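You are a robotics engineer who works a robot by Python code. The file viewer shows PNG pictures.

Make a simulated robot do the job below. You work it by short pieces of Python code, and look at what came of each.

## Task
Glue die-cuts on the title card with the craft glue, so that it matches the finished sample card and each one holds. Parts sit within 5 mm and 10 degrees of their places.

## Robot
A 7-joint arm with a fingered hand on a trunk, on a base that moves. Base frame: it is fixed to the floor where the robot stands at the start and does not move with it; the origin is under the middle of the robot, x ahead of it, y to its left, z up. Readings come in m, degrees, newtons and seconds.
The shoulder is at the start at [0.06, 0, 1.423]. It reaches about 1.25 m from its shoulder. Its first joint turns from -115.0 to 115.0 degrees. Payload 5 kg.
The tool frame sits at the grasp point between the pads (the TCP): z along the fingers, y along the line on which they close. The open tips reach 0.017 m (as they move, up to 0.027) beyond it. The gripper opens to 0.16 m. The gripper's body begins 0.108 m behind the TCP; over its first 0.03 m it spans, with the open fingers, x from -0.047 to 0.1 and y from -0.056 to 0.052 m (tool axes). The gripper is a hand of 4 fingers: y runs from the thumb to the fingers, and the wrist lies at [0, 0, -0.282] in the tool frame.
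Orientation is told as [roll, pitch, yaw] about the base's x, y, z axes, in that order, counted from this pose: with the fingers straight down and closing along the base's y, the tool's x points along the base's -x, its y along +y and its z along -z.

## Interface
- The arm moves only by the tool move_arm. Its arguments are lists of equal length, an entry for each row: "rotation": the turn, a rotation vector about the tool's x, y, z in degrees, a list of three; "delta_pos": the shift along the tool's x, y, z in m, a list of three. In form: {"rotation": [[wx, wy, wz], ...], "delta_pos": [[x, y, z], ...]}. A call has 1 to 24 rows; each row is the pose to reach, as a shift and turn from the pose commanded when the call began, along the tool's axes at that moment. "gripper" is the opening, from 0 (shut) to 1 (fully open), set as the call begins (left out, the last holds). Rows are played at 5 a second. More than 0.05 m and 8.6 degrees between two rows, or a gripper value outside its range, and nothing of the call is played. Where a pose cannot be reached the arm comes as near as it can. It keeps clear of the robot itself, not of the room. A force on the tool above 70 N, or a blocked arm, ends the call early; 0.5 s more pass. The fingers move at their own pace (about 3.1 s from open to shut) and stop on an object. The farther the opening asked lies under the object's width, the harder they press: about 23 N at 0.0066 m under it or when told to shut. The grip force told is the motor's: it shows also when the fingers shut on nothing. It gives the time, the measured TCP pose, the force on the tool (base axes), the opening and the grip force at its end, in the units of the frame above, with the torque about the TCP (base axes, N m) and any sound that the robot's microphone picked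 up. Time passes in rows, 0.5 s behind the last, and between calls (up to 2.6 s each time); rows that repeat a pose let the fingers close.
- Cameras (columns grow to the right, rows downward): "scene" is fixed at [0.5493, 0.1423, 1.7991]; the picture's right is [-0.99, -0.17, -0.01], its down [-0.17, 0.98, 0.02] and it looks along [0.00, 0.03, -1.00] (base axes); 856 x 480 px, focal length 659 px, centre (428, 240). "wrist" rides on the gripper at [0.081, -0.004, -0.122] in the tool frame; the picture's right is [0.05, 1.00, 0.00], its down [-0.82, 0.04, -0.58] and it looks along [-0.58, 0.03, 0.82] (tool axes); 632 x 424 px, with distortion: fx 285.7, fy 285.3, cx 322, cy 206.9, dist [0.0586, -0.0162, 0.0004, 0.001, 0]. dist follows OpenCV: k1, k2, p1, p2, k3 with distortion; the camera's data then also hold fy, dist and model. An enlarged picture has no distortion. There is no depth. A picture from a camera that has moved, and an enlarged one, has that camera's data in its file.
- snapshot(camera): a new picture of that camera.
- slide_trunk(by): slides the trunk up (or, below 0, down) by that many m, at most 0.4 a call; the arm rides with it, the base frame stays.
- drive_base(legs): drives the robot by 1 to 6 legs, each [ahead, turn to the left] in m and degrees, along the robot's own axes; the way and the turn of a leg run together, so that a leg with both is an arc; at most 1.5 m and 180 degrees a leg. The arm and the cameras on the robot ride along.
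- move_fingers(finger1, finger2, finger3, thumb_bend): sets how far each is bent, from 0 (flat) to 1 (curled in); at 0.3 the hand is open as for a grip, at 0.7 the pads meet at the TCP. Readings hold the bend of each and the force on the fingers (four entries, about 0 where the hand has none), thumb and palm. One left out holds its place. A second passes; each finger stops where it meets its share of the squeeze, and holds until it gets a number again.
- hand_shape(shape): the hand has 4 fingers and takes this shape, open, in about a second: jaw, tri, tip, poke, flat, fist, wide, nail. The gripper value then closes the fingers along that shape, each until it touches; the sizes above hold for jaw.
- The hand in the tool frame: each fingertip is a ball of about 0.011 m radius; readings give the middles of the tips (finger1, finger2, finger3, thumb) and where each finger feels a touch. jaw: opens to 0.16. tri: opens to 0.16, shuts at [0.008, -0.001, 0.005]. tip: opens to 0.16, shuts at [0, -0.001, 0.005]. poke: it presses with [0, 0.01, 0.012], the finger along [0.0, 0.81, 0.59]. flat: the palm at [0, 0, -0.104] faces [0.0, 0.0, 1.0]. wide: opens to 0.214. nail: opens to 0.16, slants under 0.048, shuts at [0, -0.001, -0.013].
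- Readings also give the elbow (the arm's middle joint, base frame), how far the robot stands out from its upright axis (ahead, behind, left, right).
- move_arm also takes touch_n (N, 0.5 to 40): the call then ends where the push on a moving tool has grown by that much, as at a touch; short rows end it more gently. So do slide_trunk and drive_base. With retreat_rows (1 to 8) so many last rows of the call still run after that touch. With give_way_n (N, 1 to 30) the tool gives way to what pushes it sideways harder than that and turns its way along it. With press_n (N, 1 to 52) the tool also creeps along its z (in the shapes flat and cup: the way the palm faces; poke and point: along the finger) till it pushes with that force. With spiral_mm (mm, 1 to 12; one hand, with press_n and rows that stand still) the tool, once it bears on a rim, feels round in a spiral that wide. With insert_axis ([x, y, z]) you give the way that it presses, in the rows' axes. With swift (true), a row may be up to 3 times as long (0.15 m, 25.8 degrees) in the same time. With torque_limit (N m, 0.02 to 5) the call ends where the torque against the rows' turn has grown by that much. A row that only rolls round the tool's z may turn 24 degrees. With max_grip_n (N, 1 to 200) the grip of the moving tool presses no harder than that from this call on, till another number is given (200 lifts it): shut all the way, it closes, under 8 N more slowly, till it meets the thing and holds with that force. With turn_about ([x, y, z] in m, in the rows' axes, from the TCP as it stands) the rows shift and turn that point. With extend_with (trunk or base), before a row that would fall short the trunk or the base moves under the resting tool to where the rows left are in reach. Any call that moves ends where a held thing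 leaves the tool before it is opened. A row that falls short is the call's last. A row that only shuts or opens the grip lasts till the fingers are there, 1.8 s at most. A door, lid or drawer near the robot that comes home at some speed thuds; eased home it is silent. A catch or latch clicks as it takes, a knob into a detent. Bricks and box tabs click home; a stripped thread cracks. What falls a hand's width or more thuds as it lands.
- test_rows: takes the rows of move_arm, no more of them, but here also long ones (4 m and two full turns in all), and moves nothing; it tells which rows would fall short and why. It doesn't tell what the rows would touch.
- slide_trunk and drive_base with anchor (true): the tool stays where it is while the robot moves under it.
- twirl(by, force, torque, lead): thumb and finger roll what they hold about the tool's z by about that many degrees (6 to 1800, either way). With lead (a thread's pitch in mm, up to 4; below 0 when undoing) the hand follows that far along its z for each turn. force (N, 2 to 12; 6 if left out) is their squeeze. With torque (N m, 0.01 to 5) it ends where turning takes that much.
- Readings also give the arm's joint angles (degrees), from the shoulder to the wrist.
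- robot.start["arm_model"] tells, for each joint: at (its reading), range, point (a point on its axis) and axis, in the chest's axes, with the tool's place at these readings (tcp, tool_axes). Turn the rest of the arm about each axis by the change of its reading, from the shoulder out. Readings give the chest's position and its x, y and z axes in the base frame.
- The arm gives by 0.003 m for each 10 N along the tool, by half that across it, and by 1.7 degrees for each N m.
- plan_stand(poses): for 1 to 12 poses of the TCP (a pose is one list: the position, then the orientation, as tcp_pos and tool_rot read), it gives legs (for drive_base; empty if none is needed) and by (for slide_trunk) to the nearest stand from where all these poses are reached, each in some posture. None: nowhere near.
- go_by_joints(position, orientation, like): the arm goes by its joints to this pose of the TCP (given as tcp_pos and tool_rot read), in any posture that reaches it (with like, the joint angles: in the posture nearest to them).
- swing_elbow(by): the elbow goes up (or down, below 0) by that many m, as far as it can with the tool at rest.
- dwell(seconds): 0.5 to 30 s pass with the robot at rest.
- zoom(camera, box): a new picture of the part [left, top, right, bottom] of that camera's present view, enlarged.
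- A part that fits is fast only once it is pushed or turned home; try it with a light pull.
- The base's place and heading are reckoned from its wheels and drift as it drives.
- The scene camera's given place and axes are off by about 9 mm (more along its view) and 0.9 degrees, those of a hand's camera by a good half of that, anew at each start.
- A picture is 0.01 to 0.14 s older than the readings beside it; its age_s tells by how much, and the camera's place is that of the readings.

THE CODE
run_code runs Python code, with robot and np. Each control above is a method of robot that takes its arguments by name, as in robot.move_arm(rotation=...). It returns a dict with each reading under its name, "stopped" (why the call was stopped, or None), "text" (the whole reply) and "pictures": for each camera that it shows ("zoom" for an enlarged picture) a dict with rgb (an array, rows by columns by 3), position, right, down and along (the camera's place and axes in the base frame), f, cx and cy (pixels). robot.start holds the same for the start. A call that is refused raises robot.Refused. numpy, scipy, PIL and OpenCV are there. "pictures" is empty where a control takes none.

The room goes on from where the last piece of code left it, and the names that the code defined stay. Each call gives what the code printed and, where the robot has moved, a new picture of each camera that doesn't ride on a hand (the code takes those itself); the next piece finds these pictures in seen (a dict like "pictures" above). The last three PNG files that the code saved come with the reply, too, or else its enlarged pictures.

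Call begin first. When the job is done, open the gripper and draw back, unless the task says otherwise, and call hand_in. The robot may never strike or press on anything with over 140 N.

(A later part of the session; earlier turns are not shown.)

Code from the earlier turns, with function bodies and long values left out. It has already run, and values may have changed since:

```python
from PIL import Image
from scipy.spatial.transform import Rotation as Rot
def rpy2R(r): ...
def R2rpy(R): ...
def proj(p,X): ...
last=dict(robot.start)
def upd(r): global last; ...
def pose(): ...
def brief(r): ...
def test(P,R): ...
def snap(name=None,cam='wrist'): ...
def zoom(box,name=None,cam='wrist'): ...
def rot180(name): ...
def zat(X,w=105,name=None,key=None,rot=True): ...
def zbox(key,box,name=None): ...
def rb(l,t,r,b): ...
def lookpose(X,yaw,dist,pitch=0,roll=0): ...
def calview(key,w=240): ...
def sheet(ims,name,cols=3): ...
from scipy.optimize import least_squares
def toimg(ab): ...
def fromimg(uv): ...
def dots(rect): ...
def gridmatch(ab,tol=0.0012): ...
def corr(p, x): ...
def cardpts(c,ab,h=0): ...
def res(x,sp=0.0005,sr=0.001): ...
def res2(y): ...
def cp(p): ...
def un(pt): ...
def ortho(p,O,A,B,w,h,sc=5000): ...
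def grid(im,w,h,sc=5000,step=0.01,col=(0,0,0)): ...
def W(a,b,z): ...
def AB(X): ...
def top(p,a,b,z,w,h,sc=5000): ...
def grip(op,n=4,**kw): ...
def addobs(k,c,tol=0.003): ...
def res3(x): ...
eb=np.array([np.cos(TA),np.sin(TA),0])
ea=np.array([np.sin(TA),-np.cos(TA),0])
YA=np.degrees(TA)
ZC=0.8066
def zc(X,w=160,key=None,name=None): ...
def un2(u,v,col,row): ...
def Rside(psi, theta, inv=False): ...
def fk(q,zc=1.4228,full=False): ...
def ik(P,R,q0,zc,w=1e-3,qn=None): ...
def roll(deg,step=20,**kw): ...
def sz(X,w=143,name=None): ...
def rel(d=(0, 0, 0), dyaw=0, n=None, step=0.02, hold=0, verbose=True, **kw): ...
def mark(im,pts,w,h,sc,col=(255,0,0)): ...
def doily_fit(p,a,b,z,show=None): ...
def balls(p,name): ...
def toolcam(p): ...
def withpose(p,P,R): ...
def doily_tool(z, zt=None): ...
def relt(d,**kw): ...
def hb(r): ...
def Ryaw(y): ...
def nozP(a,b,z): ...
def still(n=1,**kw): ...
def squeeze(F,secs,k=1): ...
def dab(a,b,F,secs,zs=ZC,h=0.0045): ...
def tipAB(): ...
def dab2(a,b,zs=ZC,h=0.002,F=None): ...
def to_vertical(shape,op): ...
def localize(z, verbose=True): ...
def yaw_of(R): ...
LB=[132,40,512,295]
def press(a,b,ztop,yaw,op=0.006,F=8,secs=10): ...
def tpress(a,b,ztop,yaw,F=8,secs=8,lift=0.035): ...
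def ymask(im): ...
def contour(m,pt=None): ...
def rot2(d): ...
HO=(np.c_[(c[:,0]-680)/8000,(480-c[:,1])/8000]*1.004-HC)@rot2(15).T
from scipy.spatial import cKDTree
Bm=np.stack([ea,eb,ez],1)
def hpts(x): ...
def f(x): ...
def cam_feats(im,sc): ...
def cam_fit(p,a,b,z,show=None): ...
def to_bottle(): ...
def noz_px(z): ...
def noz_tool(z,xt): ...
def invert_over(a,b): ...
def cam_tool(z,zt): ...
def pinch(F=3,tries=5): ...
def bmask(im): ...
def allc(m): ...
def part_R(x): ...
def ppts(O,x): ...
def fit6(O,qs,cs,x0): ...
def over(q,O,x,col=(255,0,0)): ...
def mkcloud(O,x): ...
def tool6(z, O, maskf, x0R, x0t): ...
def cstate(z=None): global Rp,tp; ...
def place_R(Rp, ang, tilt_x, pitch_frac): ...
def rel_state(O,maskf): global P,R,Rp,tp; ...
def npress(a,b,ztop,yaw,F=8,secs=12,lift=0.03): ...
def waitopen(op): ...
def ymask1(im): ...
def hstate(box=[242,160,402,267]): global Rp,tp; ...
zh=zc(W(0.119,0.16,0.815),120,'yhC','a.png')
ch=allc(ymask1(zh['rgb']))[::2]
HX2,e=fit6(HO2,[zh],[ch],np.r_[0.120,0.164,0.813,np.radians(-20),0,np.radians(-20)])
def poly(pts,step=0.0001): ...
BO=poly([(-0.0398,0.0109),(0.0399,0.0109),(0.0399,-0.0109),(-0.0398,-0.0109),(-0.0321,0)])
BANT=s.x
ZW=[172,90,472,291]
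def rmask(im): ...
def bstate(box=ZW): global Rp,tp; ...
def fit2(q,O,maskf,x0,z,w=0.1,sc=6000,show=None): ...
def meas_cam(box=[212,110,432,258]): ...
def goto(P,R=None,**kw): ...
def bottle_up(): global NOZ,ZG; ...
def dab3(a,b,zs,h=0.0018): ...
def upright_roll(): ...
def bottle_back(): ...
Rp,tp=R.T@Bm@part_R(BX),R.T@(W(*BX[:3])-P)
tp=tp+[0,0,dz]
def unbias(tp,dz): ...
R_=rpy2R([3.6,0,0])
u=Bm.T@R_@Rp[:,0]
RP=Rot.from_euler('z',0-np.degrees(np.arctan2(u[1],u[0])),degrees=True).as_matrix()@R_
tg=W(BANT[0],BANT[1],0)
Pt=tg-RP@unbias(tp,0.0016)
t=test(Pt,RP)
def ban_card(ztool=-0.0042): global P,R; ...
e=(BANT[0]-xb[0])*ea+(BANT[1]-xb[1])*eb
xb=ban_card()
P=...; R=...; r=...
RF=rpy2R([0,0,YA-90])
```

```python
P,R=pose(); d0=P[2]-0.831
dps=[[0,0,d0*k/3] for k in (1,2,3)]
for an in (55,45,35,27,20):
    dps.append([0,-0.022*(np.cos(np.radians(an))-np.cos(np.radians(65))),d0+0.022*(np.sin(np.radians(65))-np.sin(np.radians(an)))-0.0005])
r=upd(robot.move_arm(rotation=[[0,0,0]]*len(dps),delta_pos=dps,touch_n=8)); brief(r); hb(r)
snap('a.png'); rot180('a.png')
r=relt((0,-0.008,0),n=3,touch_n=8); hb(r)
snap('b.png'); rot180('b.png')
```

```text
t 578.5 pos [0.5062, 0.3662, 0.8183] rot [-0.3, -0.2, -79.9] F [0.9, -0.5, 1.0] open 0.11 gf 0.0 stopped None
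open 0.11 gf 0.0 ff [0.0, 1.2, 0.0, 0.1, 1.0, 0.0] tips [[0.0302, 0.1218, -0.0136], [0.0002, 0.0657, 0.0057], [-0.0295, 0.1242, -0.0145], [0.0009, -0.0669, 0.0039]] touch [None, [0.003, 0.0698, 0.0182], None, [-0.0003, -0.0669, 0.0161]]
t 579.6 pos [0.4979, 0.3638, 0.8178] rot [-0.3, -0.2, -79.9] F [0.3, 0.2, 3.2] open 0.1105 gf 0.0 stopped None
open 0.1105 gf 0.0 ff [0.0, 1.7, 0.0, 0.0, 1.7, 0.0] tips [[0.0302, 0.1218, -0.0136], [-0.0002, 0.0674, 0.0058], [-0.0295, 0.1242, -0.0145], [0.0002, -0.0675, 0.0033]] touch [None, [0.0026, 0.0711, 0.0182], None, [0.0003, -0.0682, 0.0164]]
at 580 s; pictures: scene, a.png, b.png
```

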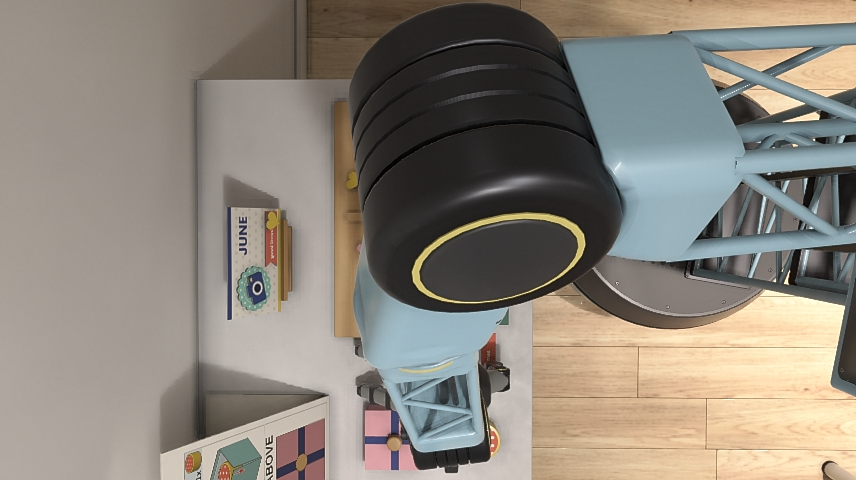

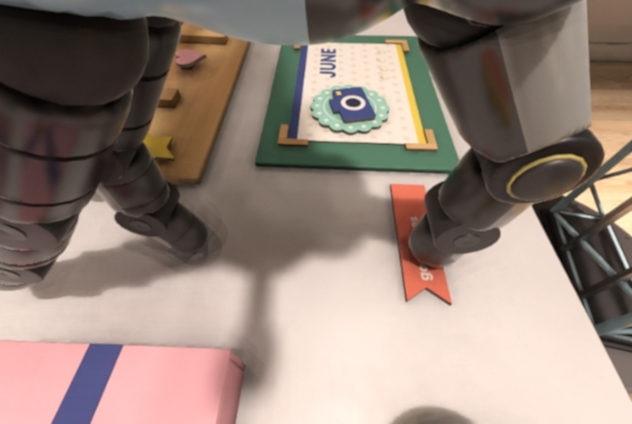

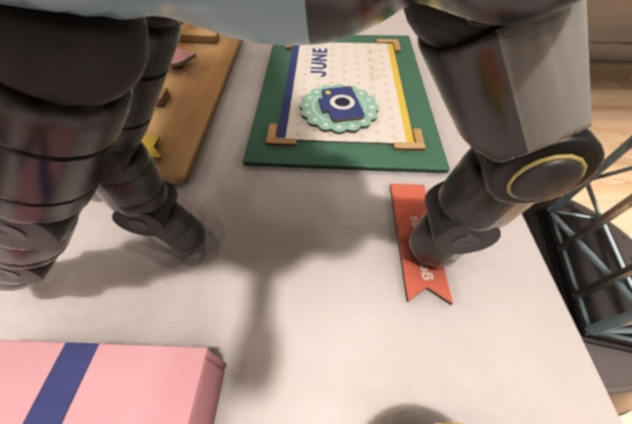

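```python
r=rel((0,0,0.022),n=3); hb(r)
p=cp(snap('b.png')); rot180('b.png')
ZTAB=0.7998
z=zc(W(-0.153,-0.04,0.803),230,None)
xb,e=fit2(z,BO,rmask,np.array([-0.153,-0.04,0.]),ZTAB+0.003,show='a.png'); print(xb,e)
```

```text
t 580.8 pos [0.499, 0.3628, 0.8403] rot [-0.4, -0.2, -79.9] F [-0.4, -0.5, 0.2] open 0.1117 gf 0.0 stopped None
open 0.1117 gf 0.0 ff [0.1, 0.0, 0.0, 0.0, 0.0, 0.0] tips [[0.0302, 0.1218, -0.0136], [0.0001, 0.0651, 0.0076], [-0.0295, 0.1242, -0.0145], [0.0002, -0.0675, 0.0033]] touch None
[-0.1519 -0.0413  0.0481] 0.11
at 581 s; pictures: scene, b.png, a.png
```

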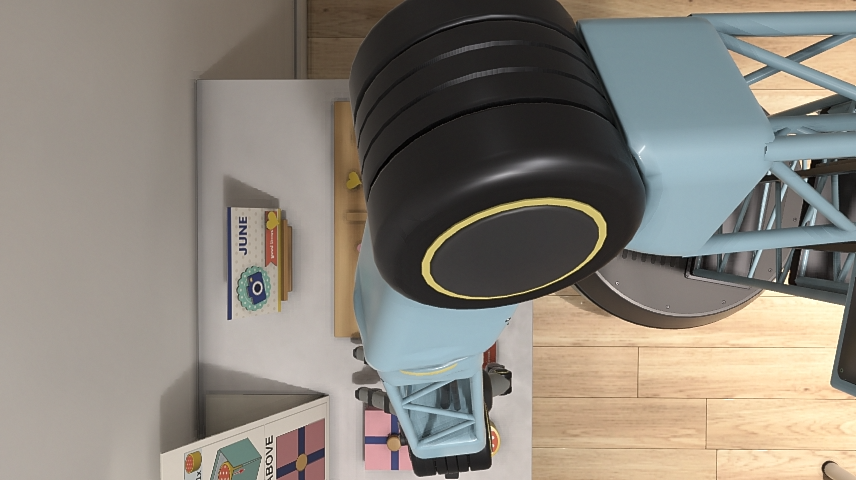

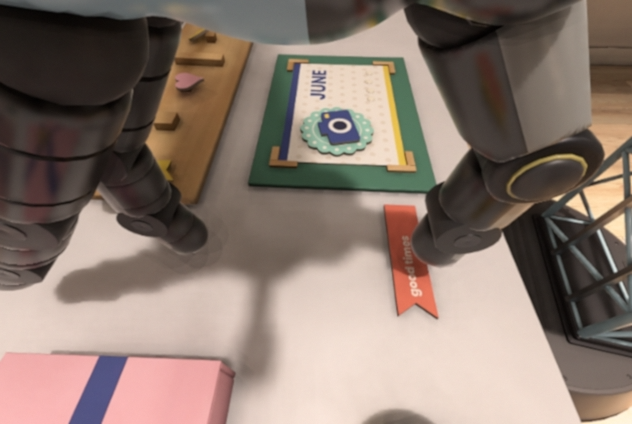

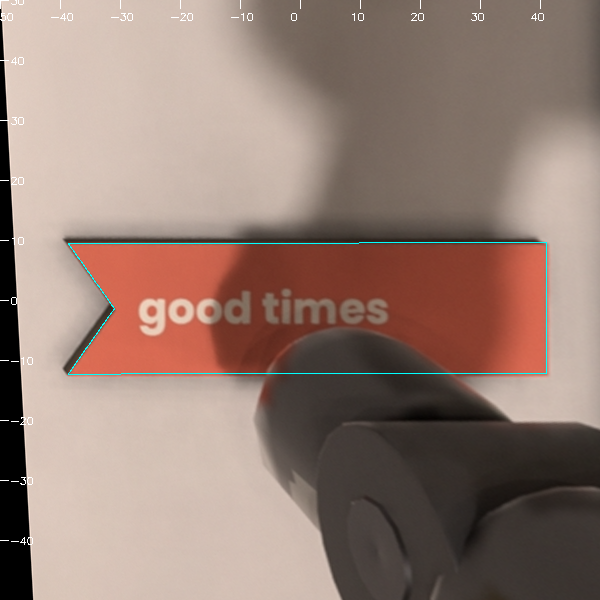

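```python
RN2=rpy2R([1.0,0,YA-90]); OP=0.024
goto(W(xb[0],xb[1]+0.0005,0.835),RN2,gripper=OP/0.16,step=0.012,verbose=False); waitopen(OP)
goto(W(xb[0],xb[1]+0.0005,0.811),RN2,step=0.012,hold=1)
P,R=pose(); Rp,tp=R.T@Bm,R.T@(W(xb[0],xb[1],ZTAB+0.003)-P); bstate()
r=rel(R@[0,tp[1]+0.0005,0]+[0,0,0.7975-P[2]],n=5,touch_n=2.5); hb(r); tp=tp+[0,0,0.7995-P[2]]
r=still(4,press_n=3); hb(r); bstate()
r=still(4,press_n=3,gripper=0.012/0.16,max_grip_n=3); brief(r); hb(r); bstate()
r=rel((0,0,0.012),n=3,hold=1); hb(r); bstate()
```

```text
t 584.9 pos [0.436, 0.3401, 0.8114] rot [1.2, 0.1, -80.0] F [0.0, -0.3, 1.3] open 0.025 gf 0.1 stopped None
[0.0021 0.0007 0.0084] u [-1.     0.002 -0.009] n [ 0.009  0.024 -1.   ] 0.27 [-0.1542 -0.041   0.803 ]
t 586.7 pos [0.4387, 0.3386, 0.7988] rot [1.1, 0.1, -79.9] F [-0.5, -0.5, 1.8] open 0.0246 gf 0.0 stopped stopped in row 5: the force on the tool changed by as much as was asked; the commanded pose now lies on the row's line, as far along as the tool got
open 0.0246 gf 0.0 ff [0.1, 0.0, 0.0, 0.1, 1.8, 0.0] tips [[0.0295, 0.1246, -0.0147], [-0.0001, 0.023, -0.0124], [-0.0296, 0.1242, -0.0137], [-0.0004, -0.0245, -0.0141]] touch [None, None, None, [0.0003, -0.0244, -0.0022]]
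open 0.0247 gf 0.0 ff [0.0, 0.1, 0.1, 0.0, 3.2, 0.1] tips [[0.0295, 0.1246, -0.0147], [-0.0001, 0.023, -0.0124], [-0.0296, 0.1242, -0.0137], [-0.0007, -0.0243, -0.0141]] touch [None, None, None, [-0.0003, -0.0253, -0.0016]]
[ 0.0025  0.0006 -0.0038] u [-1.     0.002 -0.005] n [ 0.005  0.026 -1.   ] 0.28 [-0.1528 -0.039   0.8027]
t 590.0 pos [0.4388, 0.34, 0.8004] rot [1.8, 0.0, -80.0] F [1.3, -0.6, 3.6] open 0.0146 gf 3.1 stopped None
open 0.0146 gf 3.1 ff [1.6, 2.2, 1.7, 0.0, 2.3, 0.0] tips [[0.0295, 0.1141, -0.0064], [0.0002, 0.0172, -0.0124], [-0.0296, 0.1154, -0.006], [0.0006, -0.0204, -0.014]] touch [[0.0303, 0.1139, 0.0035], [0.0002, 0.0096, -0.0019], [-0.0312, 0.1148, 0.0024], [-0.0003, -0.0123, -0.0021]]
[ 0.0022 -0.0012 -0.0036] u [-1.     0.004 -0.006] n [ 0.007  0.007 -1.   ] 0.35 [-0.1537 -0.0404  0.804 ]
t 591.0 pos [0.4365, 0.3384, 0.8089] rot [1.1, 0.1, -79.9] F [-0.3, -0.2, 0.0] open 0.0146 gf 3.1 stopped None
open 0.0146 gf 3.1 ff [0.0, 2.2, 0.1, 0.0, 2.2, 0.1] tips [[0.0304, 0.1115, -0.0051], [0.0002, 0.0172, -0.0124], [-0.0305, 0.1115, -0.0044], [0.0006, -0.0204, -0.014]] touch [None, [0.0006, 0.0099, -0.0022], None, [-0.0001, -0.0117, -0.0017]]
[ 0.0022 -0.0013 -0.0042] u [-1.     0.003 -0.007] n [ 0.007  0.01  -1.   ] 0.36 [-0.1525 -0.043   0.813 ]
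at 591 s; pictures: scene, a.png
```

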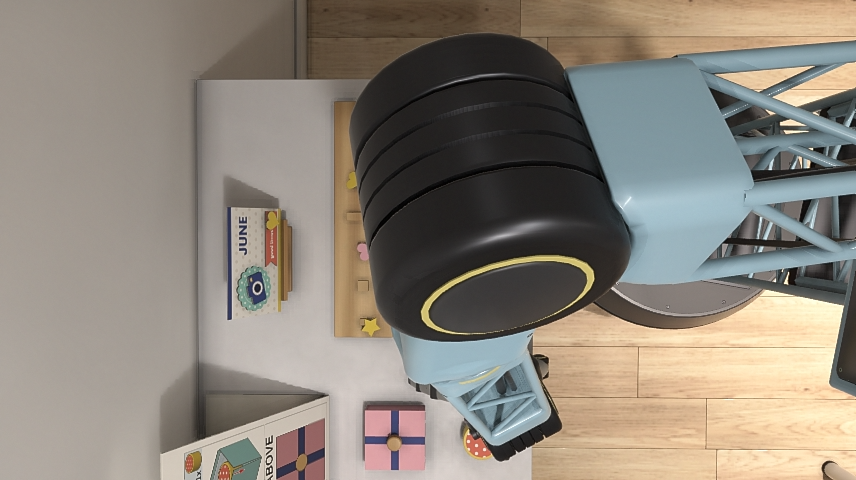

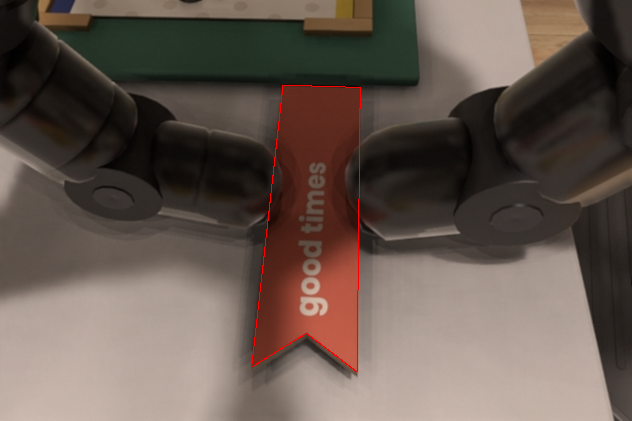

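```python
rel((0,0,0.03),n=2,verbose=False)
RP=rpy2R([1.5,0,YA-90-0.15]); toff=np.array([0.002,-0.0013,-0.0038])
tg=W(BANT[0],BANT[1],0); Pt=tg-RP@toff; Pt[2]=0.84
goto(Pt,RP,step=0.035,verbose=False); hb(last)
zg=zoom([150,20,490,248],'c.png'); rot180('c.png')
Pt[2]=0.8135
goto(Pt,RP,step=0.014,hold=1); hb(last)
ZW2=[162,60,482,275]
def ban_card(ztool=-0.0038):
    global P,R
    z=zoom(LB,'b.png'); rot180('b.png'); P,R=localize(z); q=withpose(zoom(ZW2),P,R)
    c=P+R@np.array([0.002,-0.0013,ztool]); x,e=fit2(q,BO,rmask,np.r_[AB(c)[:2],0.],c[2],show='a.png'); print('banner',x,e,'z top',c[2].round(4),'target',BANT.round(4)); return x
xb=ban_card()
e=(BANT[0]-xb[0])*ea+(BANT[1]-xb[1])*eb; e[2]=0.8045-P[2]
r=rel(e,n=5,touch_n=2.5); hb(r)
xb=ban_card()
if np.linalg.norm(xb[:2]-BANT[:2])<0.0022:
    r=grip(0.028,1); hb(r)
    r=rel((0,0,0.02),n=4); hb(r)
    z=zoom(LB,'b.png'); rot180('b.png'); P,R=localize(z); q=withpose(zoom([162,40,482,255]),P,R)
    print(fit2(q,BO,rmask,BANT.copy(),ZC+0.003,show='a.png'))
```

```text
open 0.0145 gf 3.1 ff [0.0, 2.1, 0.0, 0.0, 2.0, 0.0] tips [[0.0304, 0.1115, -0.0051], [0.0002, 0.0172, -0.0124], [-0.0305, 0.1115, -0.0044], [0.0006, -0.0204, -0.014]] touch [None, [-0.0002, 0.01, -0.0023], None, [-0.0001, -0.0122, -0.0024]]
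t 594.1 pos [0.4821, 0.1594, 0.8152] rot [1.7, 0.0, -80.1] F [0.0, -0.1, -0.4] open 0.0145 gf 3.2 stopped None
open 0.0145 gf 3.2 ff [0.1, 2.1, 0.0, 0.1, 2.3, 0.0] tips [[0.0304, 0.1115, -0.0051], [0.0002, 0.0172, -0.0124], [-0.0305, 0.1115, -0.0044], [0.0006, -0.0204, -0.014]] touch [None, [-0.0002, 0.0096, -0.0021], None, [0.0007, -0.012, -0.0018]]
loc n 12 d [-0.8 -0.5  0.2] [-0.23  0.03 -0.08]
banner [ 0.0322 -0.0304 -0.0681] 0.13 z top 0.8191 target [ 0.0326 -0.0289 -0.0437]
t 595.9 pos [0.4821, 0.1582, 0.8053] rot [1.9, 0.1, -80.2] F [-1.0, 0.9, -0.6] open 0.0146 gf 2.9 stopped stopped in row 5: the force on the tool changed by as much as was asked; the commanded pose now lies on the row's line, as far along as the tool got
open 0.0146 gf 2.9 ff [0.1, 3.1, 0.0, 0.1, 2.6, 0.1] tips [[0.0304, 0.1115, -0.0051], [0.0002, 0.0172, -0.0124], [-0.0305, 0.1115, -0.0044], [0.0006, -0.0204, -0.014]] touch [None, [-0.0003, 0.0091, -0.0041], None, [0.0014, -0.0118, -0.0019]]
loc n 11 d [ 0.7 -0.9  0.9] [-0.13  0.05  0.03]
banner [ 0.0346 -0.0293 -0.0098] 0.15 z top 0.8099 target [ 0.0326 -0.0289 -0.0437]
open 0.0285 gf 0.1 ff [0.1, 0.1, 0.0, 0.0, 0.0, 0.0] tips [[0.0303, 0.1246, -0.0148], [0.0001, 0.0238, -0.0115], [-0.0298, 0.1233, -0.0139], [0.0003, -0.0272, -0.0138]] touch None
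t 598.9 pos [0.4832, 0.1573, 0.8247] rot [1.9, 0.2, -80.2] F [0.3, -0.5, 0.8] open 0.0285 gf 0.1 stopped None
open 0.0285 gf 0.1 ff [0.1, 0.0, 0.0, 0.0, 0.0, 0.0] tips [[0.0303, 0.1246, -0.0148], [0.0001, 0.0238, -0.0115], [-0.0303, 0.1247, -0.0152], [0.0003, -0.0272, -0.0138]] touch None
loc n 15 d [-0.2  0.1  1.5] [-0.21 -0.01  0.05]
(array([ 0.0343, -0.0293, -0.0381]), np.float64(0.05))
at 599 s; pictures: scene, c.png, b.png, a.png
```

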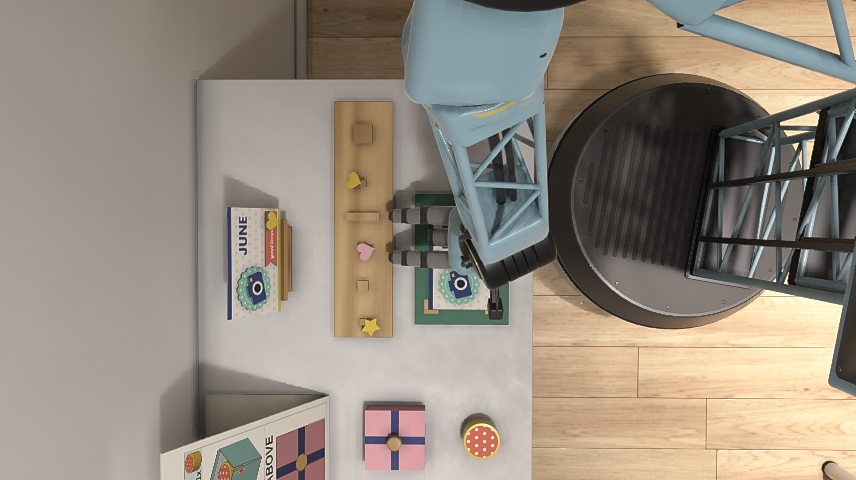

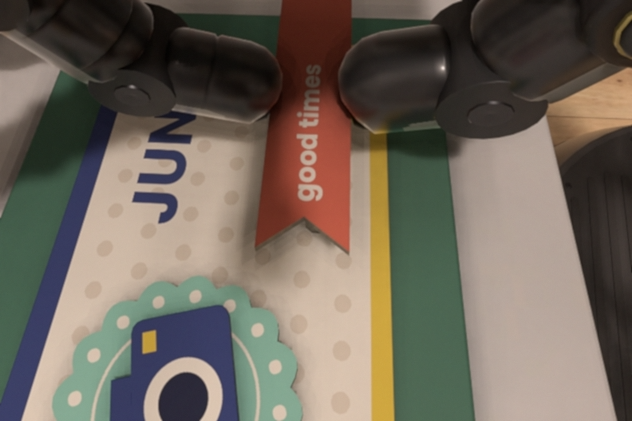

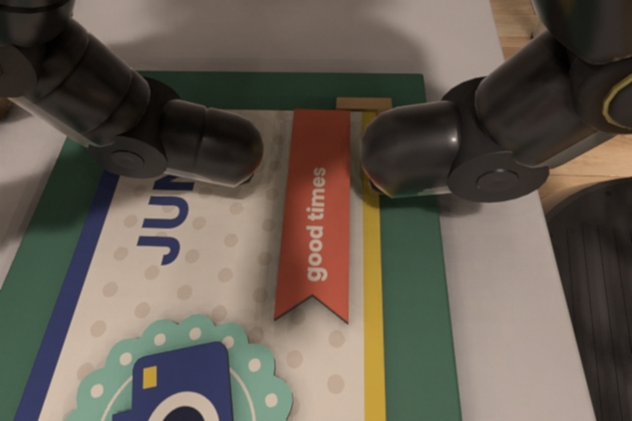

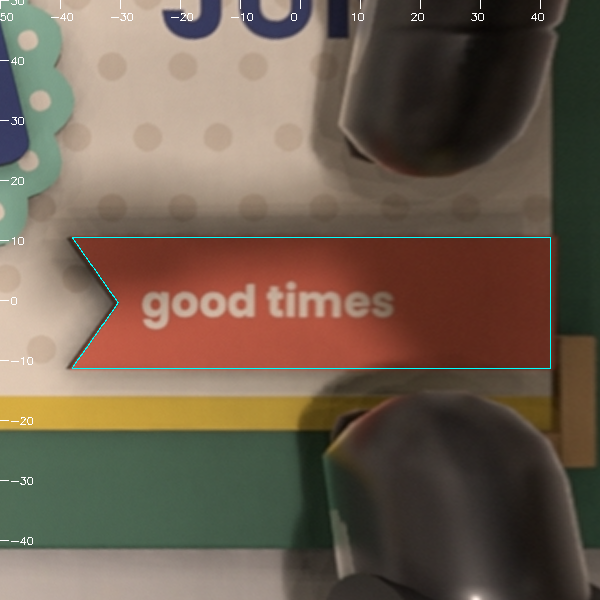

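```python
ims=[npress(0.036,-0.0293,ZC+0.003,YA-90,secs=8,lift=0.008),npress(0.056,-0.0293,ZC+0.003,YA-90,secs=5,lift=0.008),npress(0.018,-0.0293,ZC+0.003,YA-90,secs=5,lift=0.03)]
goto(W(0.033,-0.029,0.84),[0,0,YA-90],hold=1,verbose=False)
z=zoom(LB); P,R=localize(z); q=withpose(zoom([162,20,482,235]),P,R)
print(fit2(q,BO,rmask,BANT.copy(),ZC+0.003))
sheet(ims+[z['rgb'][::-1,::-1]],'a.png',2)
```

```text
press t 611.6 [-0.18, 0.14, 8.47] [0.0, 0.0, 0.0, 0.0, 8.9, 0.0] [None, None, None, array([ 0.0359, -0.0318,  0.8116])]
press t 622.2 [0.41, -0.3, 9.44] [0.1, 0.0, 0.1, 0.1, 9.1, 0.0] [None, None, None, array([ 0.0555, -0.0326,  0.8102])]
press t 632.5 [1.08, -0.1, 9.91] [0.0, 0.0, 0.0, 0.0, 9.9, 0.0] [None, None, None, array([ 0.0166, -0.033 ,  0.8103])]
loc n 11 d [ 0.3 -0.7  0.5] [-0.02 -0.06 -0.05]
(array([ 0.0347, -0.0293, -0.022 ]), np.float64(0.04))
at 634 s; pictures: scene, a.png
```

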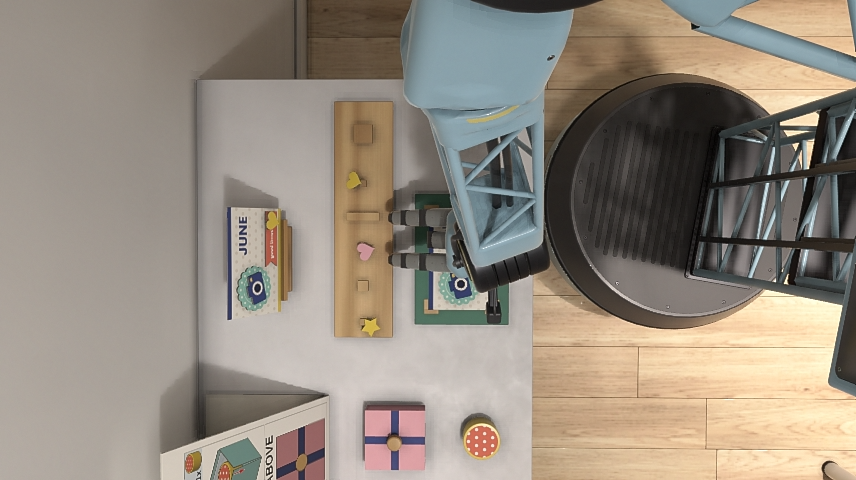

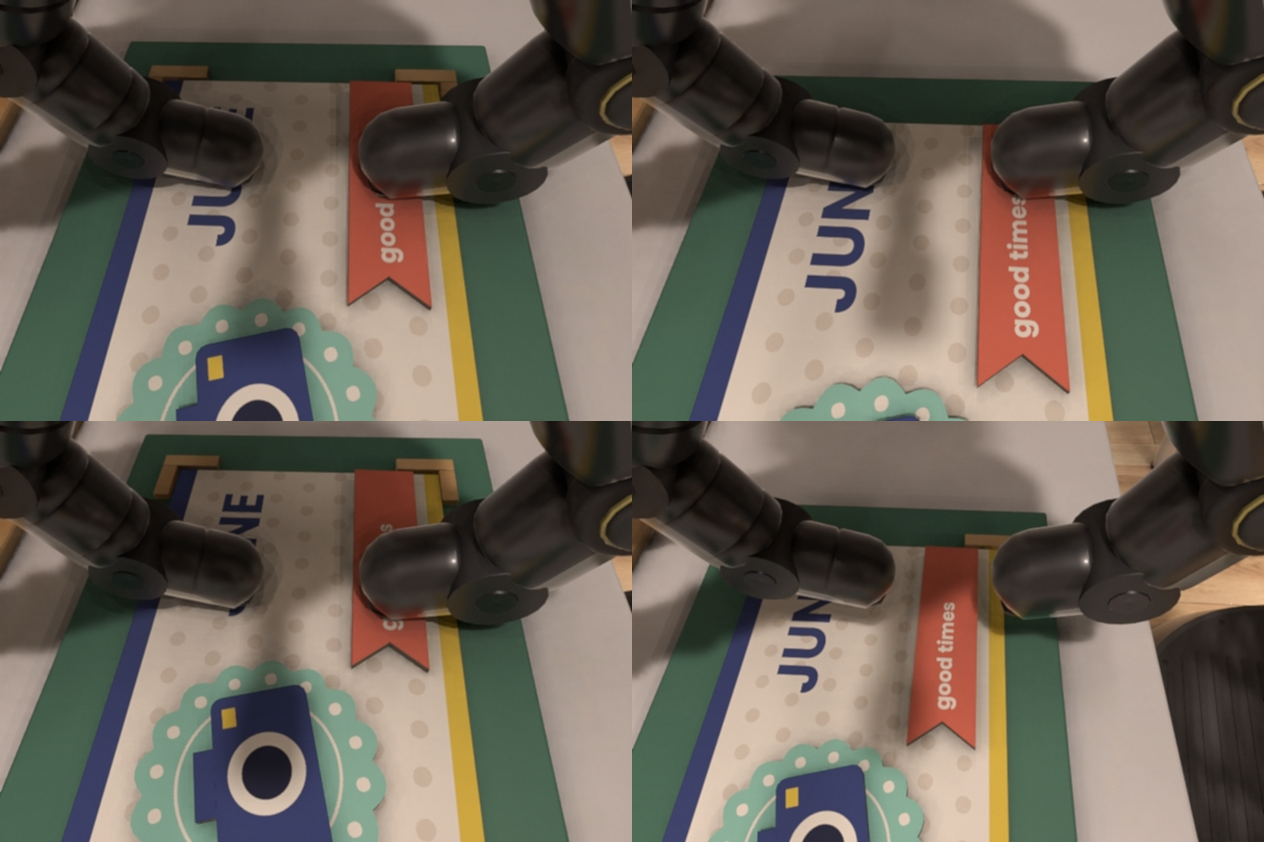

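```python
def fh(x):
    O=HO*x[6]; d=cKDTree(proj(zh,ppts(O,x))).query(ch)[0]/2
    return np.r_[d,(mkcloud(O[::10],x)[:,2].min()-0.8076)/0.00005]
s=least_squares(fh,np.r_[HX2+[0,0.0015,-0.0035,0,0,0],1.04],x_scale=[1e-3]*3+[.02]*3+[0.01],loss='linear'); HX3=s.x[:6]; print(HX3[:3],np.degrees(HX3[3:]),s.x[6])
HO2=HO*s.x[6]; Rh=part_R(HX3); cl3=np.c_[HO2,np.zeros(len(HO2))]
iL,iR=np.argmin(HO2[:,0]),np.argmax(HO2[:,0]); vW=np.mean([HO2[HO2[:,0]<HO2[:,0].min()+0.0003,1].mean(),HO2[HO2[:,0]>HO2[:,0].max()-0.0003,1].mean()])
WP=np.array([0.5*(HO2[iL,0]+HO2[iR,0]),vW,-0.001]); print('width',np.ptp(HO2[:,0]),WP,(Rh@WP+HX3[:3]).round(4),Rh.round(3))
yw=np.degrees(np.arctan2(Rh[1,0],Rh[0,0])); RHN=rpy2R([3.5,0,YA+yw]); OP=0.028
pc=Rh@WP+HX3[:3]
goto(W(0.05,0.02,0.88),[0,0,YA-50],gripper=OP/0.16,verbose=False)
goto(W(pc[0],pc[1],0.87),RHN,verbose=False); waitopen(OP); print(last['joint angles'])
goto(W(pc[0],pc[1],0.83),RHN,step=0.015,hold=1)
P,R=pose(); Rp,tp=R.T@Bm@Rh,R.T@(W(*HX3[:3])-P); hstate([242,140,402,247]); print('pinch pt',(Rp@WP+tp).round(4),Rp[:,0].round(3))
print([AB(P+R@np.array(t)).round(3) for t in last['fingertips']]); snap('b.png'); rot180('b.png')
```

```text
[0.12074852 0.16601982 0.81460867] [-24.48760106   7.22019039 -17.02320038] 1.0378828959069877
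width 0.027262394571982127 [ 0.00016713  0.00251624 -0.001     ] [0.1215 0.1677 0.8126] [[ 0.956  0.265  0.122]
 [-0.292  0.863  0.413]
 [ 0.004 -0.431  0.902]]
[18.9, 70.3, 35.0, 100.7, -68.2, 31.9, -24.1]
t 638.4 pos [0.6911, 0.1071, 0.8305] rot [3.5, -0.3, -7.4] F [-0.3, -1.3, 0.2] open 0.0287 gf 0.0 stopped None
[ 0.0021 -0.0014  0.0182] [-0.439  0.063 -0.896] 0.52 [0.1217 0.1664 0.8123] apex [-0.0001 -0.0152  0.0183] ymax 0.012 lowest 0.8054
pinch pt [ 0.0003 -0.0016  0.0202] [-0.013 -0.998 -0.064]
[array([-0.005,  0.177,  0.853]), array([0.1  , 0.175, 0.843]), array([0.013, 0.234, 0.853]), array([0.149, 0.159, 0.844])]
at 638 s; pictures: scene, a.png, b.png
```

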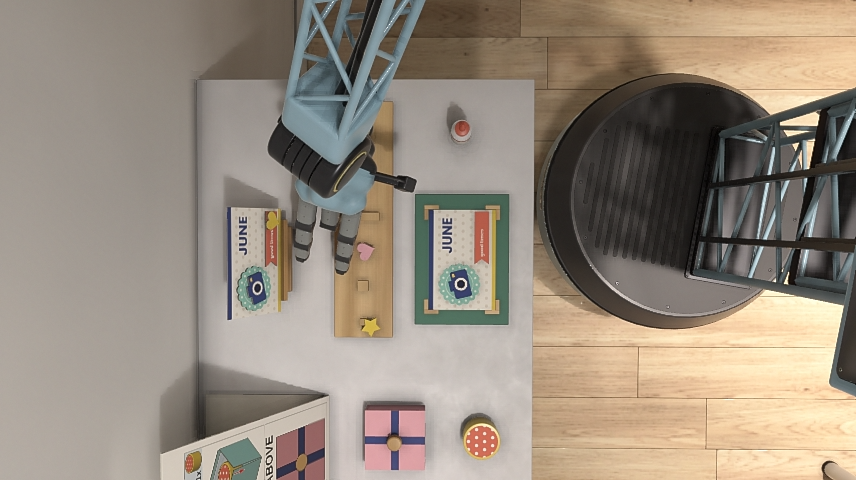

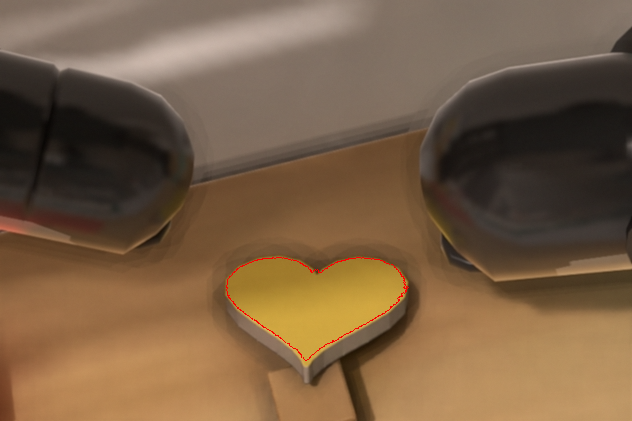

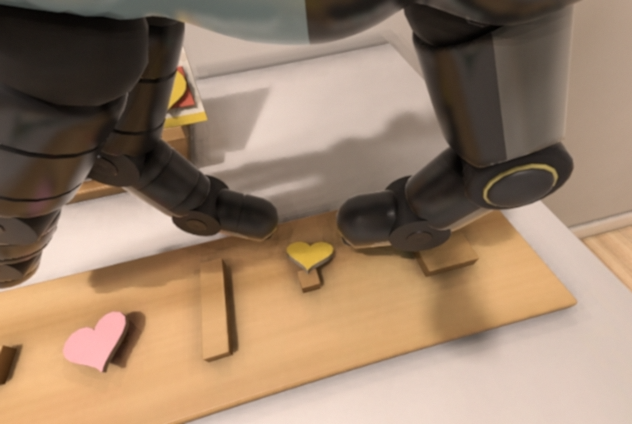

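```python
goto(W(0.13,0.15,0.93),[0,0,YA+yw],verbose=False); print(last['text'])
for sg in (1,-1):
    tot=-sg*0+ (184 if sg>0 else -176)
    P,R=pose(); n=9
    rows=[[0,0,tot*(i+1)/n] for i in range(n)]; dp=[[0,0,0]]*n
    rows+= [rows[-1]]*3; dp+= [[0,0,0.04*(i+1)] for i in range(3)]
    print(tot,robot.test_rows(rotation=rows,delta_pos=dp)['text'].split('\n')[0])
```

```text
t: 639.4
tcp_pos: [0.6765, 0.0977, 0.9304]
tool_rot: [0.0, -0.1, -6.5]
wrist_force: [0.0, -0.7, -0.6]
torque: [-0.03, 0.03, -0.01]
opening: 0.0287
finger_force: 0.1
shape: nail
bend: [0.01, 0.68, 0.01, 0.53]
finger forces: [0.0, 0.0, 0.0, 0.0, 0.1, 0.0]
fingertips: [[0.0303, 0.1246, -0.0148], [0.0001, 0.0238, -0.0115], [-0.0303, 0.1247, -0.0152], [0.0007, -0.0273, -0.0147]]
joint angles: [18.7, 63.3, 35.5, 106.1, -66.2, 34.4, -22.6]
elbow: [0.5068, -0.1235, 1.581]
joints allow a turn about the tool's z of: [300.0, -150.0]
trunk travel left (down, up): [-0.743, 0.247]
robot x, y, heading: [0.001, -0.0023, -0.0]
stands out: [0.74, 0.31, 0.35, 0.35]
chest position: [0.0006, 0.0009, 1.388]
chest axes: [[1.0, 0.0001, -0.0004], [-0.0001, 1.0, -0.0004], [0.0004, 0.0004, 1.0]]
184 every row is in reach
-176 would fall short: row 9, 10, 11, 12 (row 9: joint 7 at its end (1 is at the shoulder); short by 0.0 m and 18.0 degrees; another posture of the arm reaches the last pose; with extend_with the robot looks for a place from which the rows are in reach)
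at 639 s; pictures: scene
```

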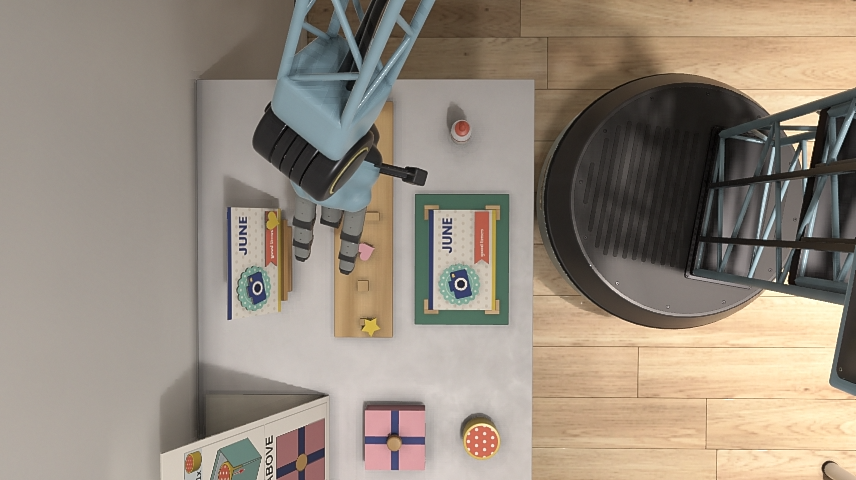

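```python
goto(W(0.14,0.14,0.96),None,verbose=False)
roll(184,step=21)
RHN=rpy2R([1.5,0,YA+yw-3.5+180])
goto(W(pc[0],pc[1],0.87),RHN,verbose=False); print(last['joint angles'])
goto(W(pc[0],pc[1],0.826),RHN,step=0.015,hold=1)
HO2=HO*1.028
P,R=pose(); Rp,tp=R.T@Bm@Rh,R.T@(W(*HX3[:3])-P); hstate([242,140,402,247]); print('pinch pt',(Rp@WP+tp).round(4),Rp[:,0].round(3))
print([AB(P+R@np.array(t)).round(3) for t in last['fingertips']]); snap('b.png'); rot180('b.png')
```

```text
t 642.3 pos [0.6638, 0.0863, 0.9575] rot [0.1, 0.0, 168.8] F [-0.1, 0.9, -0.2] open 0.0287 gf 0.0 stopped None
[-6.5, 51.9, 1.9, 109.1, -4.8, 19.2, 113.4]
[-9.9, 62.7, 0.4, 99.7, -5.0, 18.4, 114.6]
t 644.5 pos [0.6897, 0.1071, 0.8259] rot [1.6, 0.2, 169.7] F [-0.8, -0.5, 0.3] open 0.0287 gf 0.2 stopped None
[-0.0011 -0.0012  0.0121] [ 0.48   0.121 -0.869] 0.77 [0.1206 0.1663 0.8137] apex [ 0.0022 -0.0147  0.0121] ymax 0.0122 lowest 0.8058
pinch pt [ 0.0006 -0.0013  0.0142] [-0.001  0.991  0.137]
[array([0.249, 0.152, 0.844]), array([0.144, 0.159, 0.838]), array([0.228, 0.095, 0.844]), array([0.096, 0.177, 0.84 ])]
at 644 s; pictures: scene, a.png, b.png
```

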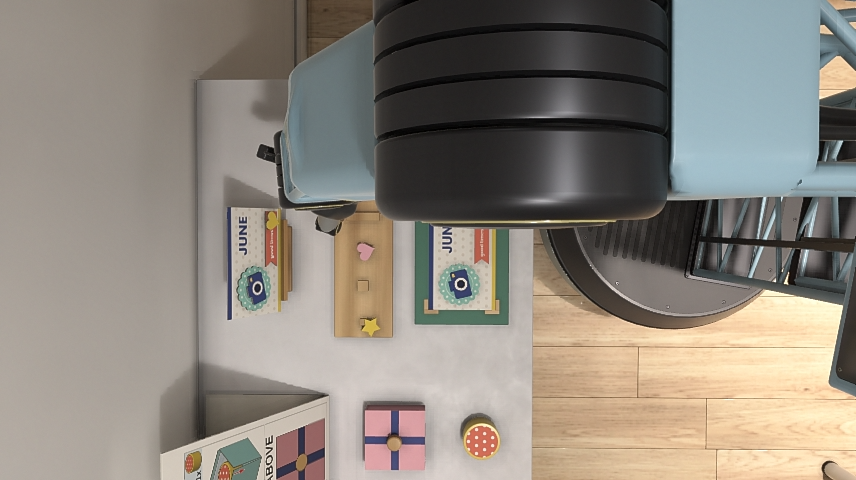

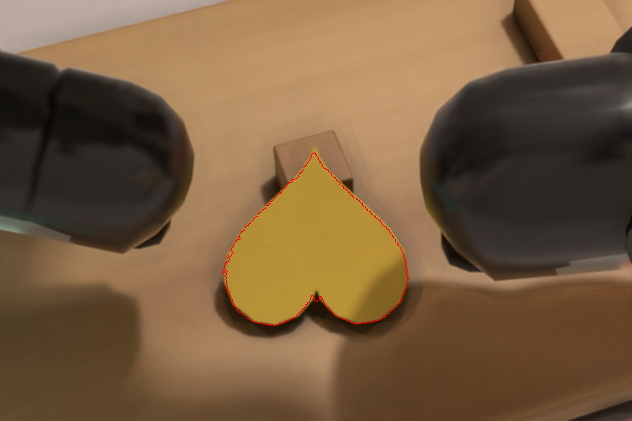

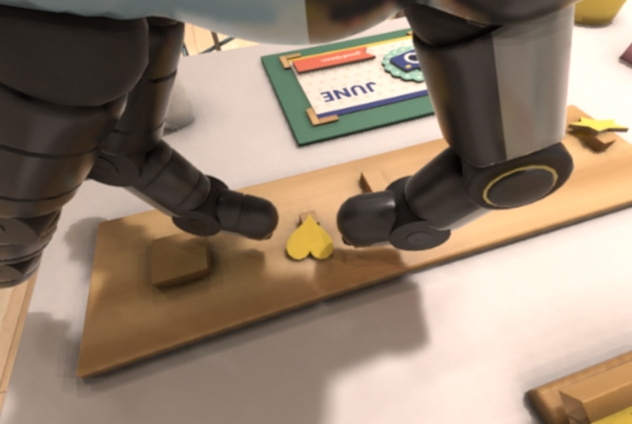

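```python
r=rel(R@[0.001,-0.0004,0]+[0,0,0.806-P[2]],n=8,touch_n=2.5); hb(r); tp=tp+[-0.001,0.001,0.8075-P[2]]
r=still(4,press_n=2.5); hb(r); HB=[242,160,402,267]; hstate([242,150,402,257]); pp=Rp@WP+tp; print('pinch pt',pp.round(4))
Image.open('a.png').save('b.png')
if abs(pp[0])<0.002 and abs(pp[1]+0.0005)<0.0025 and pp[2]<-0.002:
    r=still(4,press_n=2.5,gripper=0.0155/0.16,max_grip_n=2.5); brief(r); hb(r); hstate([242,150,402,257])
```

```text
t 647.1 pos [0.6899, 0.1053, 0.8062] rot [1.6, 0.3, 169.6] F [-0.7, -1.0, 1.6] open 0.0287 gf 0.1 stopped stopped in row 8: the force on the tool changed by as much as was asked; the commanded pose now lies on the row's line, as far along as the tool got
open 0.0287 gf 0.1 ff [0.1, 0.0, 0.0, 0.0, 0.8, 0.0] tips [[0.0303, 0.1246, -0.0148], [0.0001, 0.0238, -0.0115], [-0.0303, 0.1247, -0.0152], [-0.0001, -0.0263, -0.0141]] touch [None, None, None, [0.0001, -0.0272, -0.0031]]
open 0.0281 gf 0.1 ff [0.1, 0.1, 0.0, 0.0, 2.9, 0.0] tips [[0.0303, 0.1246, -0.0148], [0.0001, 0.0238, -0.0115], [-0.0303, 0.1247, -0.0152], [-0.0007, -0.0269, -0.0139]] touch [None, None, None, [-0.0006, -0.0266, -0.0005]]
[-0.0023 -0.0008 -0.0078] [ 0.491  0.126 -0.862] 0.87 [0.1219 0.1648 0.814 ] apex [ 0.0012 -0.0143 -0.0078] ymax 0.0126 lowest 0.8059
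pinch pt [-0.0006 -0.001  -0.0057]
t 649.4 pos [0.6903, 0.1062, 0.8066] rot [1.6, 0.4, 169.7] F [-0.3, -0.1, 2.5] open 0.0206 gf 3.0 stopped None
open 0.0206 gf 3.0 ff [0.8, 1.5, 0.3, 0.0, 1.8, 0.0] tips [[0.0293, 0.116, -0.0074], [-0.0001, 0.0191, -0.012], [-0.0298, 0.1145, -0.0053], [0.0001, -0.0242, -0.0145]] touch [[0.0304, 0.1141, 0.0023], [-0.0019, 0.0114, -0.0081], [-0.0245, 0.1118, 0.0027], [-0.0011, -0.0149, -0.0073]]
[-0.0018 -0.001  -0.0089] [ 0.488  0.268 -0.831] 1.42 [0.121  0.1662 0.8154] apex [ 0.0027 -0.014  -0.0105] ymax 0.012 lowest 0.8062
at 649 s; pictures: scene, b.png, a.png
```

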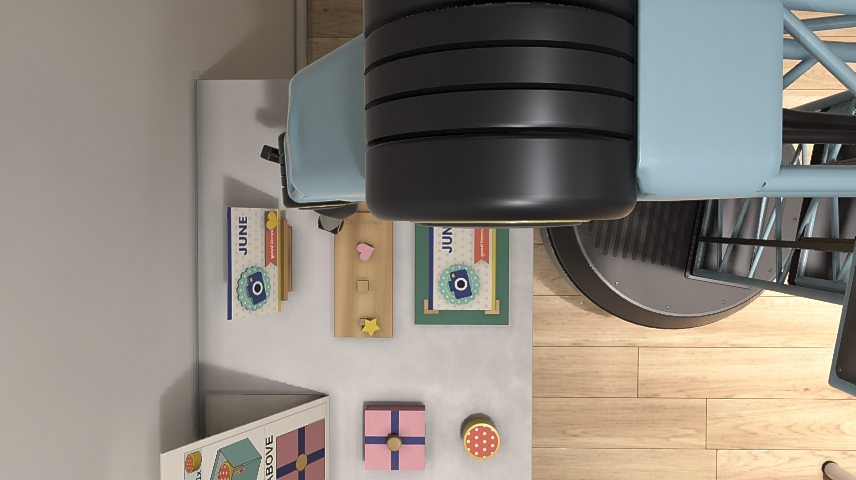

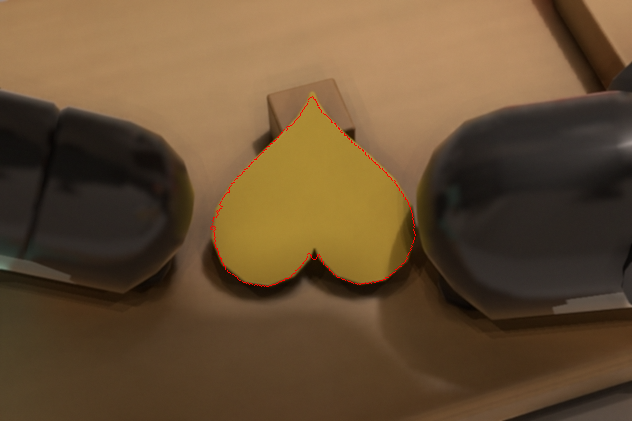

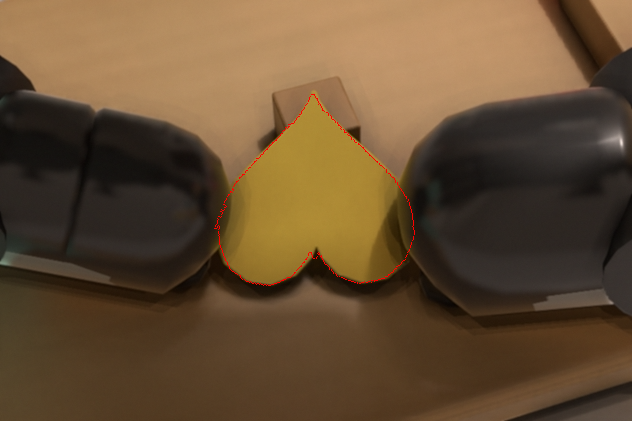

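```python
r=rel((0,0,0.010),n=5,hold=1); hb(r); hstate([242,150,402,257])
```

```text
t 650.8 pos [0.6916, 0.1066, 0.8157] rot [1.6, 0.3, 169.6] F [-0.3, 0.7, 0.2] open 0.0192 gf 2.6 stopped None
open 0.0192 gf 2.6 ff [0.0, 1.7, 0.0, 0.0, 1.6, 0.0] tips [[0.0292, 0.1128, -0.0062], [-0.0001, 0.0191, -0.012], [-0.0302, 0.1131, -0.0049], [-0.0005, -0.0222, -0.0143]] touch [None, [-0.0012, 0.0126, -0.0035], None, [-0.0029, -0.0154, -0.0025]]
[-0.0029 -0.0006 -0.006 ] [ 0.427  0.312 -0.849] 1.42 [0.1209 0.1664 0.8216] apex [ 0.0019 -0.0134 -0.0082] ymax 0.0123 lowest 0.8126
at 651 s; pictures: scene, a.png
```

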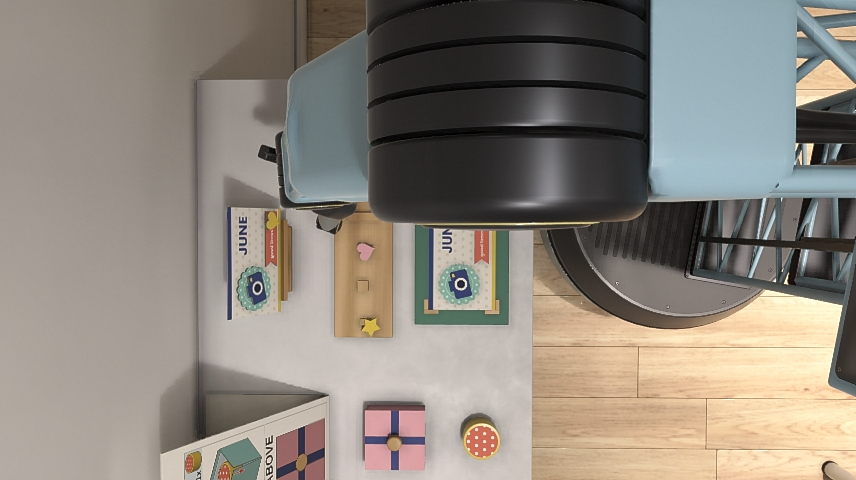

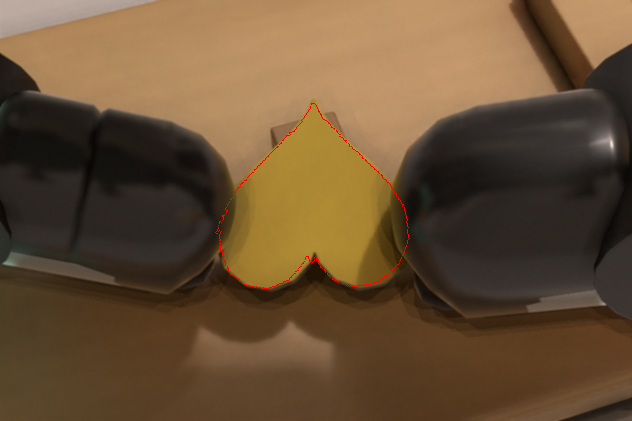

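```python
rel((0,0,0.03),n=3,verbose=False)
RS=rpy2R([1.5,0,YA+134])
t=test(W(-0.155,-0.03,0.85),RS); print(t.split('\n')[0]); assert t.startswith('every')
goto(W(0.07,0.10,0.85),None,step=0.025,verbose=False); hb(last)
goto(W(-0.155,-0.03,0.845),RS,step=0.025,verbose=False); hb(last); print(last['joint angles'])
goto(W(-0.155,-0.03,0.811),RS,step=0.012,verbose=False)
r=goto(W(-0.155,-0.03,0.798),RS,step=0.002,touch_n=2.5); hb(r)
zoom([242,150,402,257],'b.png'); rot180('b.png')
r=grip(0.03,1); hb(r)
rel((0,0,0.02),n=4,hold=1)
z=cp(zoom([242,115,402,222])); HF,e=fit2(z,HO2,ymask1,np.array([-0.155,-0.03,-46.]),ZTAB+0.003,w=0.05,sc=10000,show='a.png'); print(HF,e)
```

```text
every row is in reach
open 0.0192 gf 2.6 ff [0.0, 1.4, 0.0, 0.0, 1.5, 0.1] tips [[0.0292, 0.1128, -0.0062], [-0.0001, 0.0191, -0.012], [-0.0302, 0.1131, -0.0049], [-0.0005, -0.0222, -0.0143]] touch [None, [-0.0017, 0.0125, -0.0033], None, [-0.0013, -0.0141, -0.0033]]
open 0.0192 gf 2.8 ff [0.0, 1.5, 0.0, 0.0, 1.5, 0.0] tips [[0.0292, 0.1128, -0.0062], [-0.0001, 0.0191, -0.012], [-0.0302, 0.1131, -0.0049], [-0.0005, -0.0222, -0.0143]] touch [None, [-0.0003, 0.0121, -0.0029], None, [-0.0018, -0.0147, -0.0029]]
[-44.9, 61.9, -3.2, 115.4, 27.2, 4.6, 142.0]
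t 658.9 pos [0.4476, 0.3453, 0.7992] rot [1.9, -0.1, 143.9] F [0.3, 0.5, 1.4] open 0.019 gf 2.6 stopped stopped in row 7: the force on the tool changed by as much as was asked; the commanded pose now lies on the row's line, as far along as the tool got
open 0.019 gf 2.6 ff [1.2, 1.5, 0.0, 0.0, 2.0, 0.1] tips [[0.0298, 0.1137, -0.0063], [-0.0001, 0.0191, -0.012], [-0.0302, 0.1131, -0.0049], [-0.0005, -0.0222, -0.0143]] touch [[0.0297, 0.1138, 0.0023], [-0.0008, 0.0123, -0.0015], None, [-0.002, -0.0172, -0.0019]]
open 0.0299 gf 0.2 ff [0.8, 0.0, 0.1, 0.0, 0.9, 0.0] tips [[0.0298, 0.1137, -0.0063], [-0.0001, 0.0242, -0.0128], [-0.0302, 0.1131, -0.0049], [0.0001, -0.0302, -0.0138]] touch [[0.0297, 0.1143, 0.0031], None, None, [0.0006, -0.0305, -0.0012]]
t 661.9 pos [0.4485, 0.346, 0.8202] rot [1.8, -0.1, 143.9] F [-0.9, 0.3, -0.1] open 0.0299 gf 0.1 stopped None
[-1.60600e-01 -3.28000e-02 -4.05086e+01] 0.18
at 662 s; pictures: scene, b.png, a.png
```

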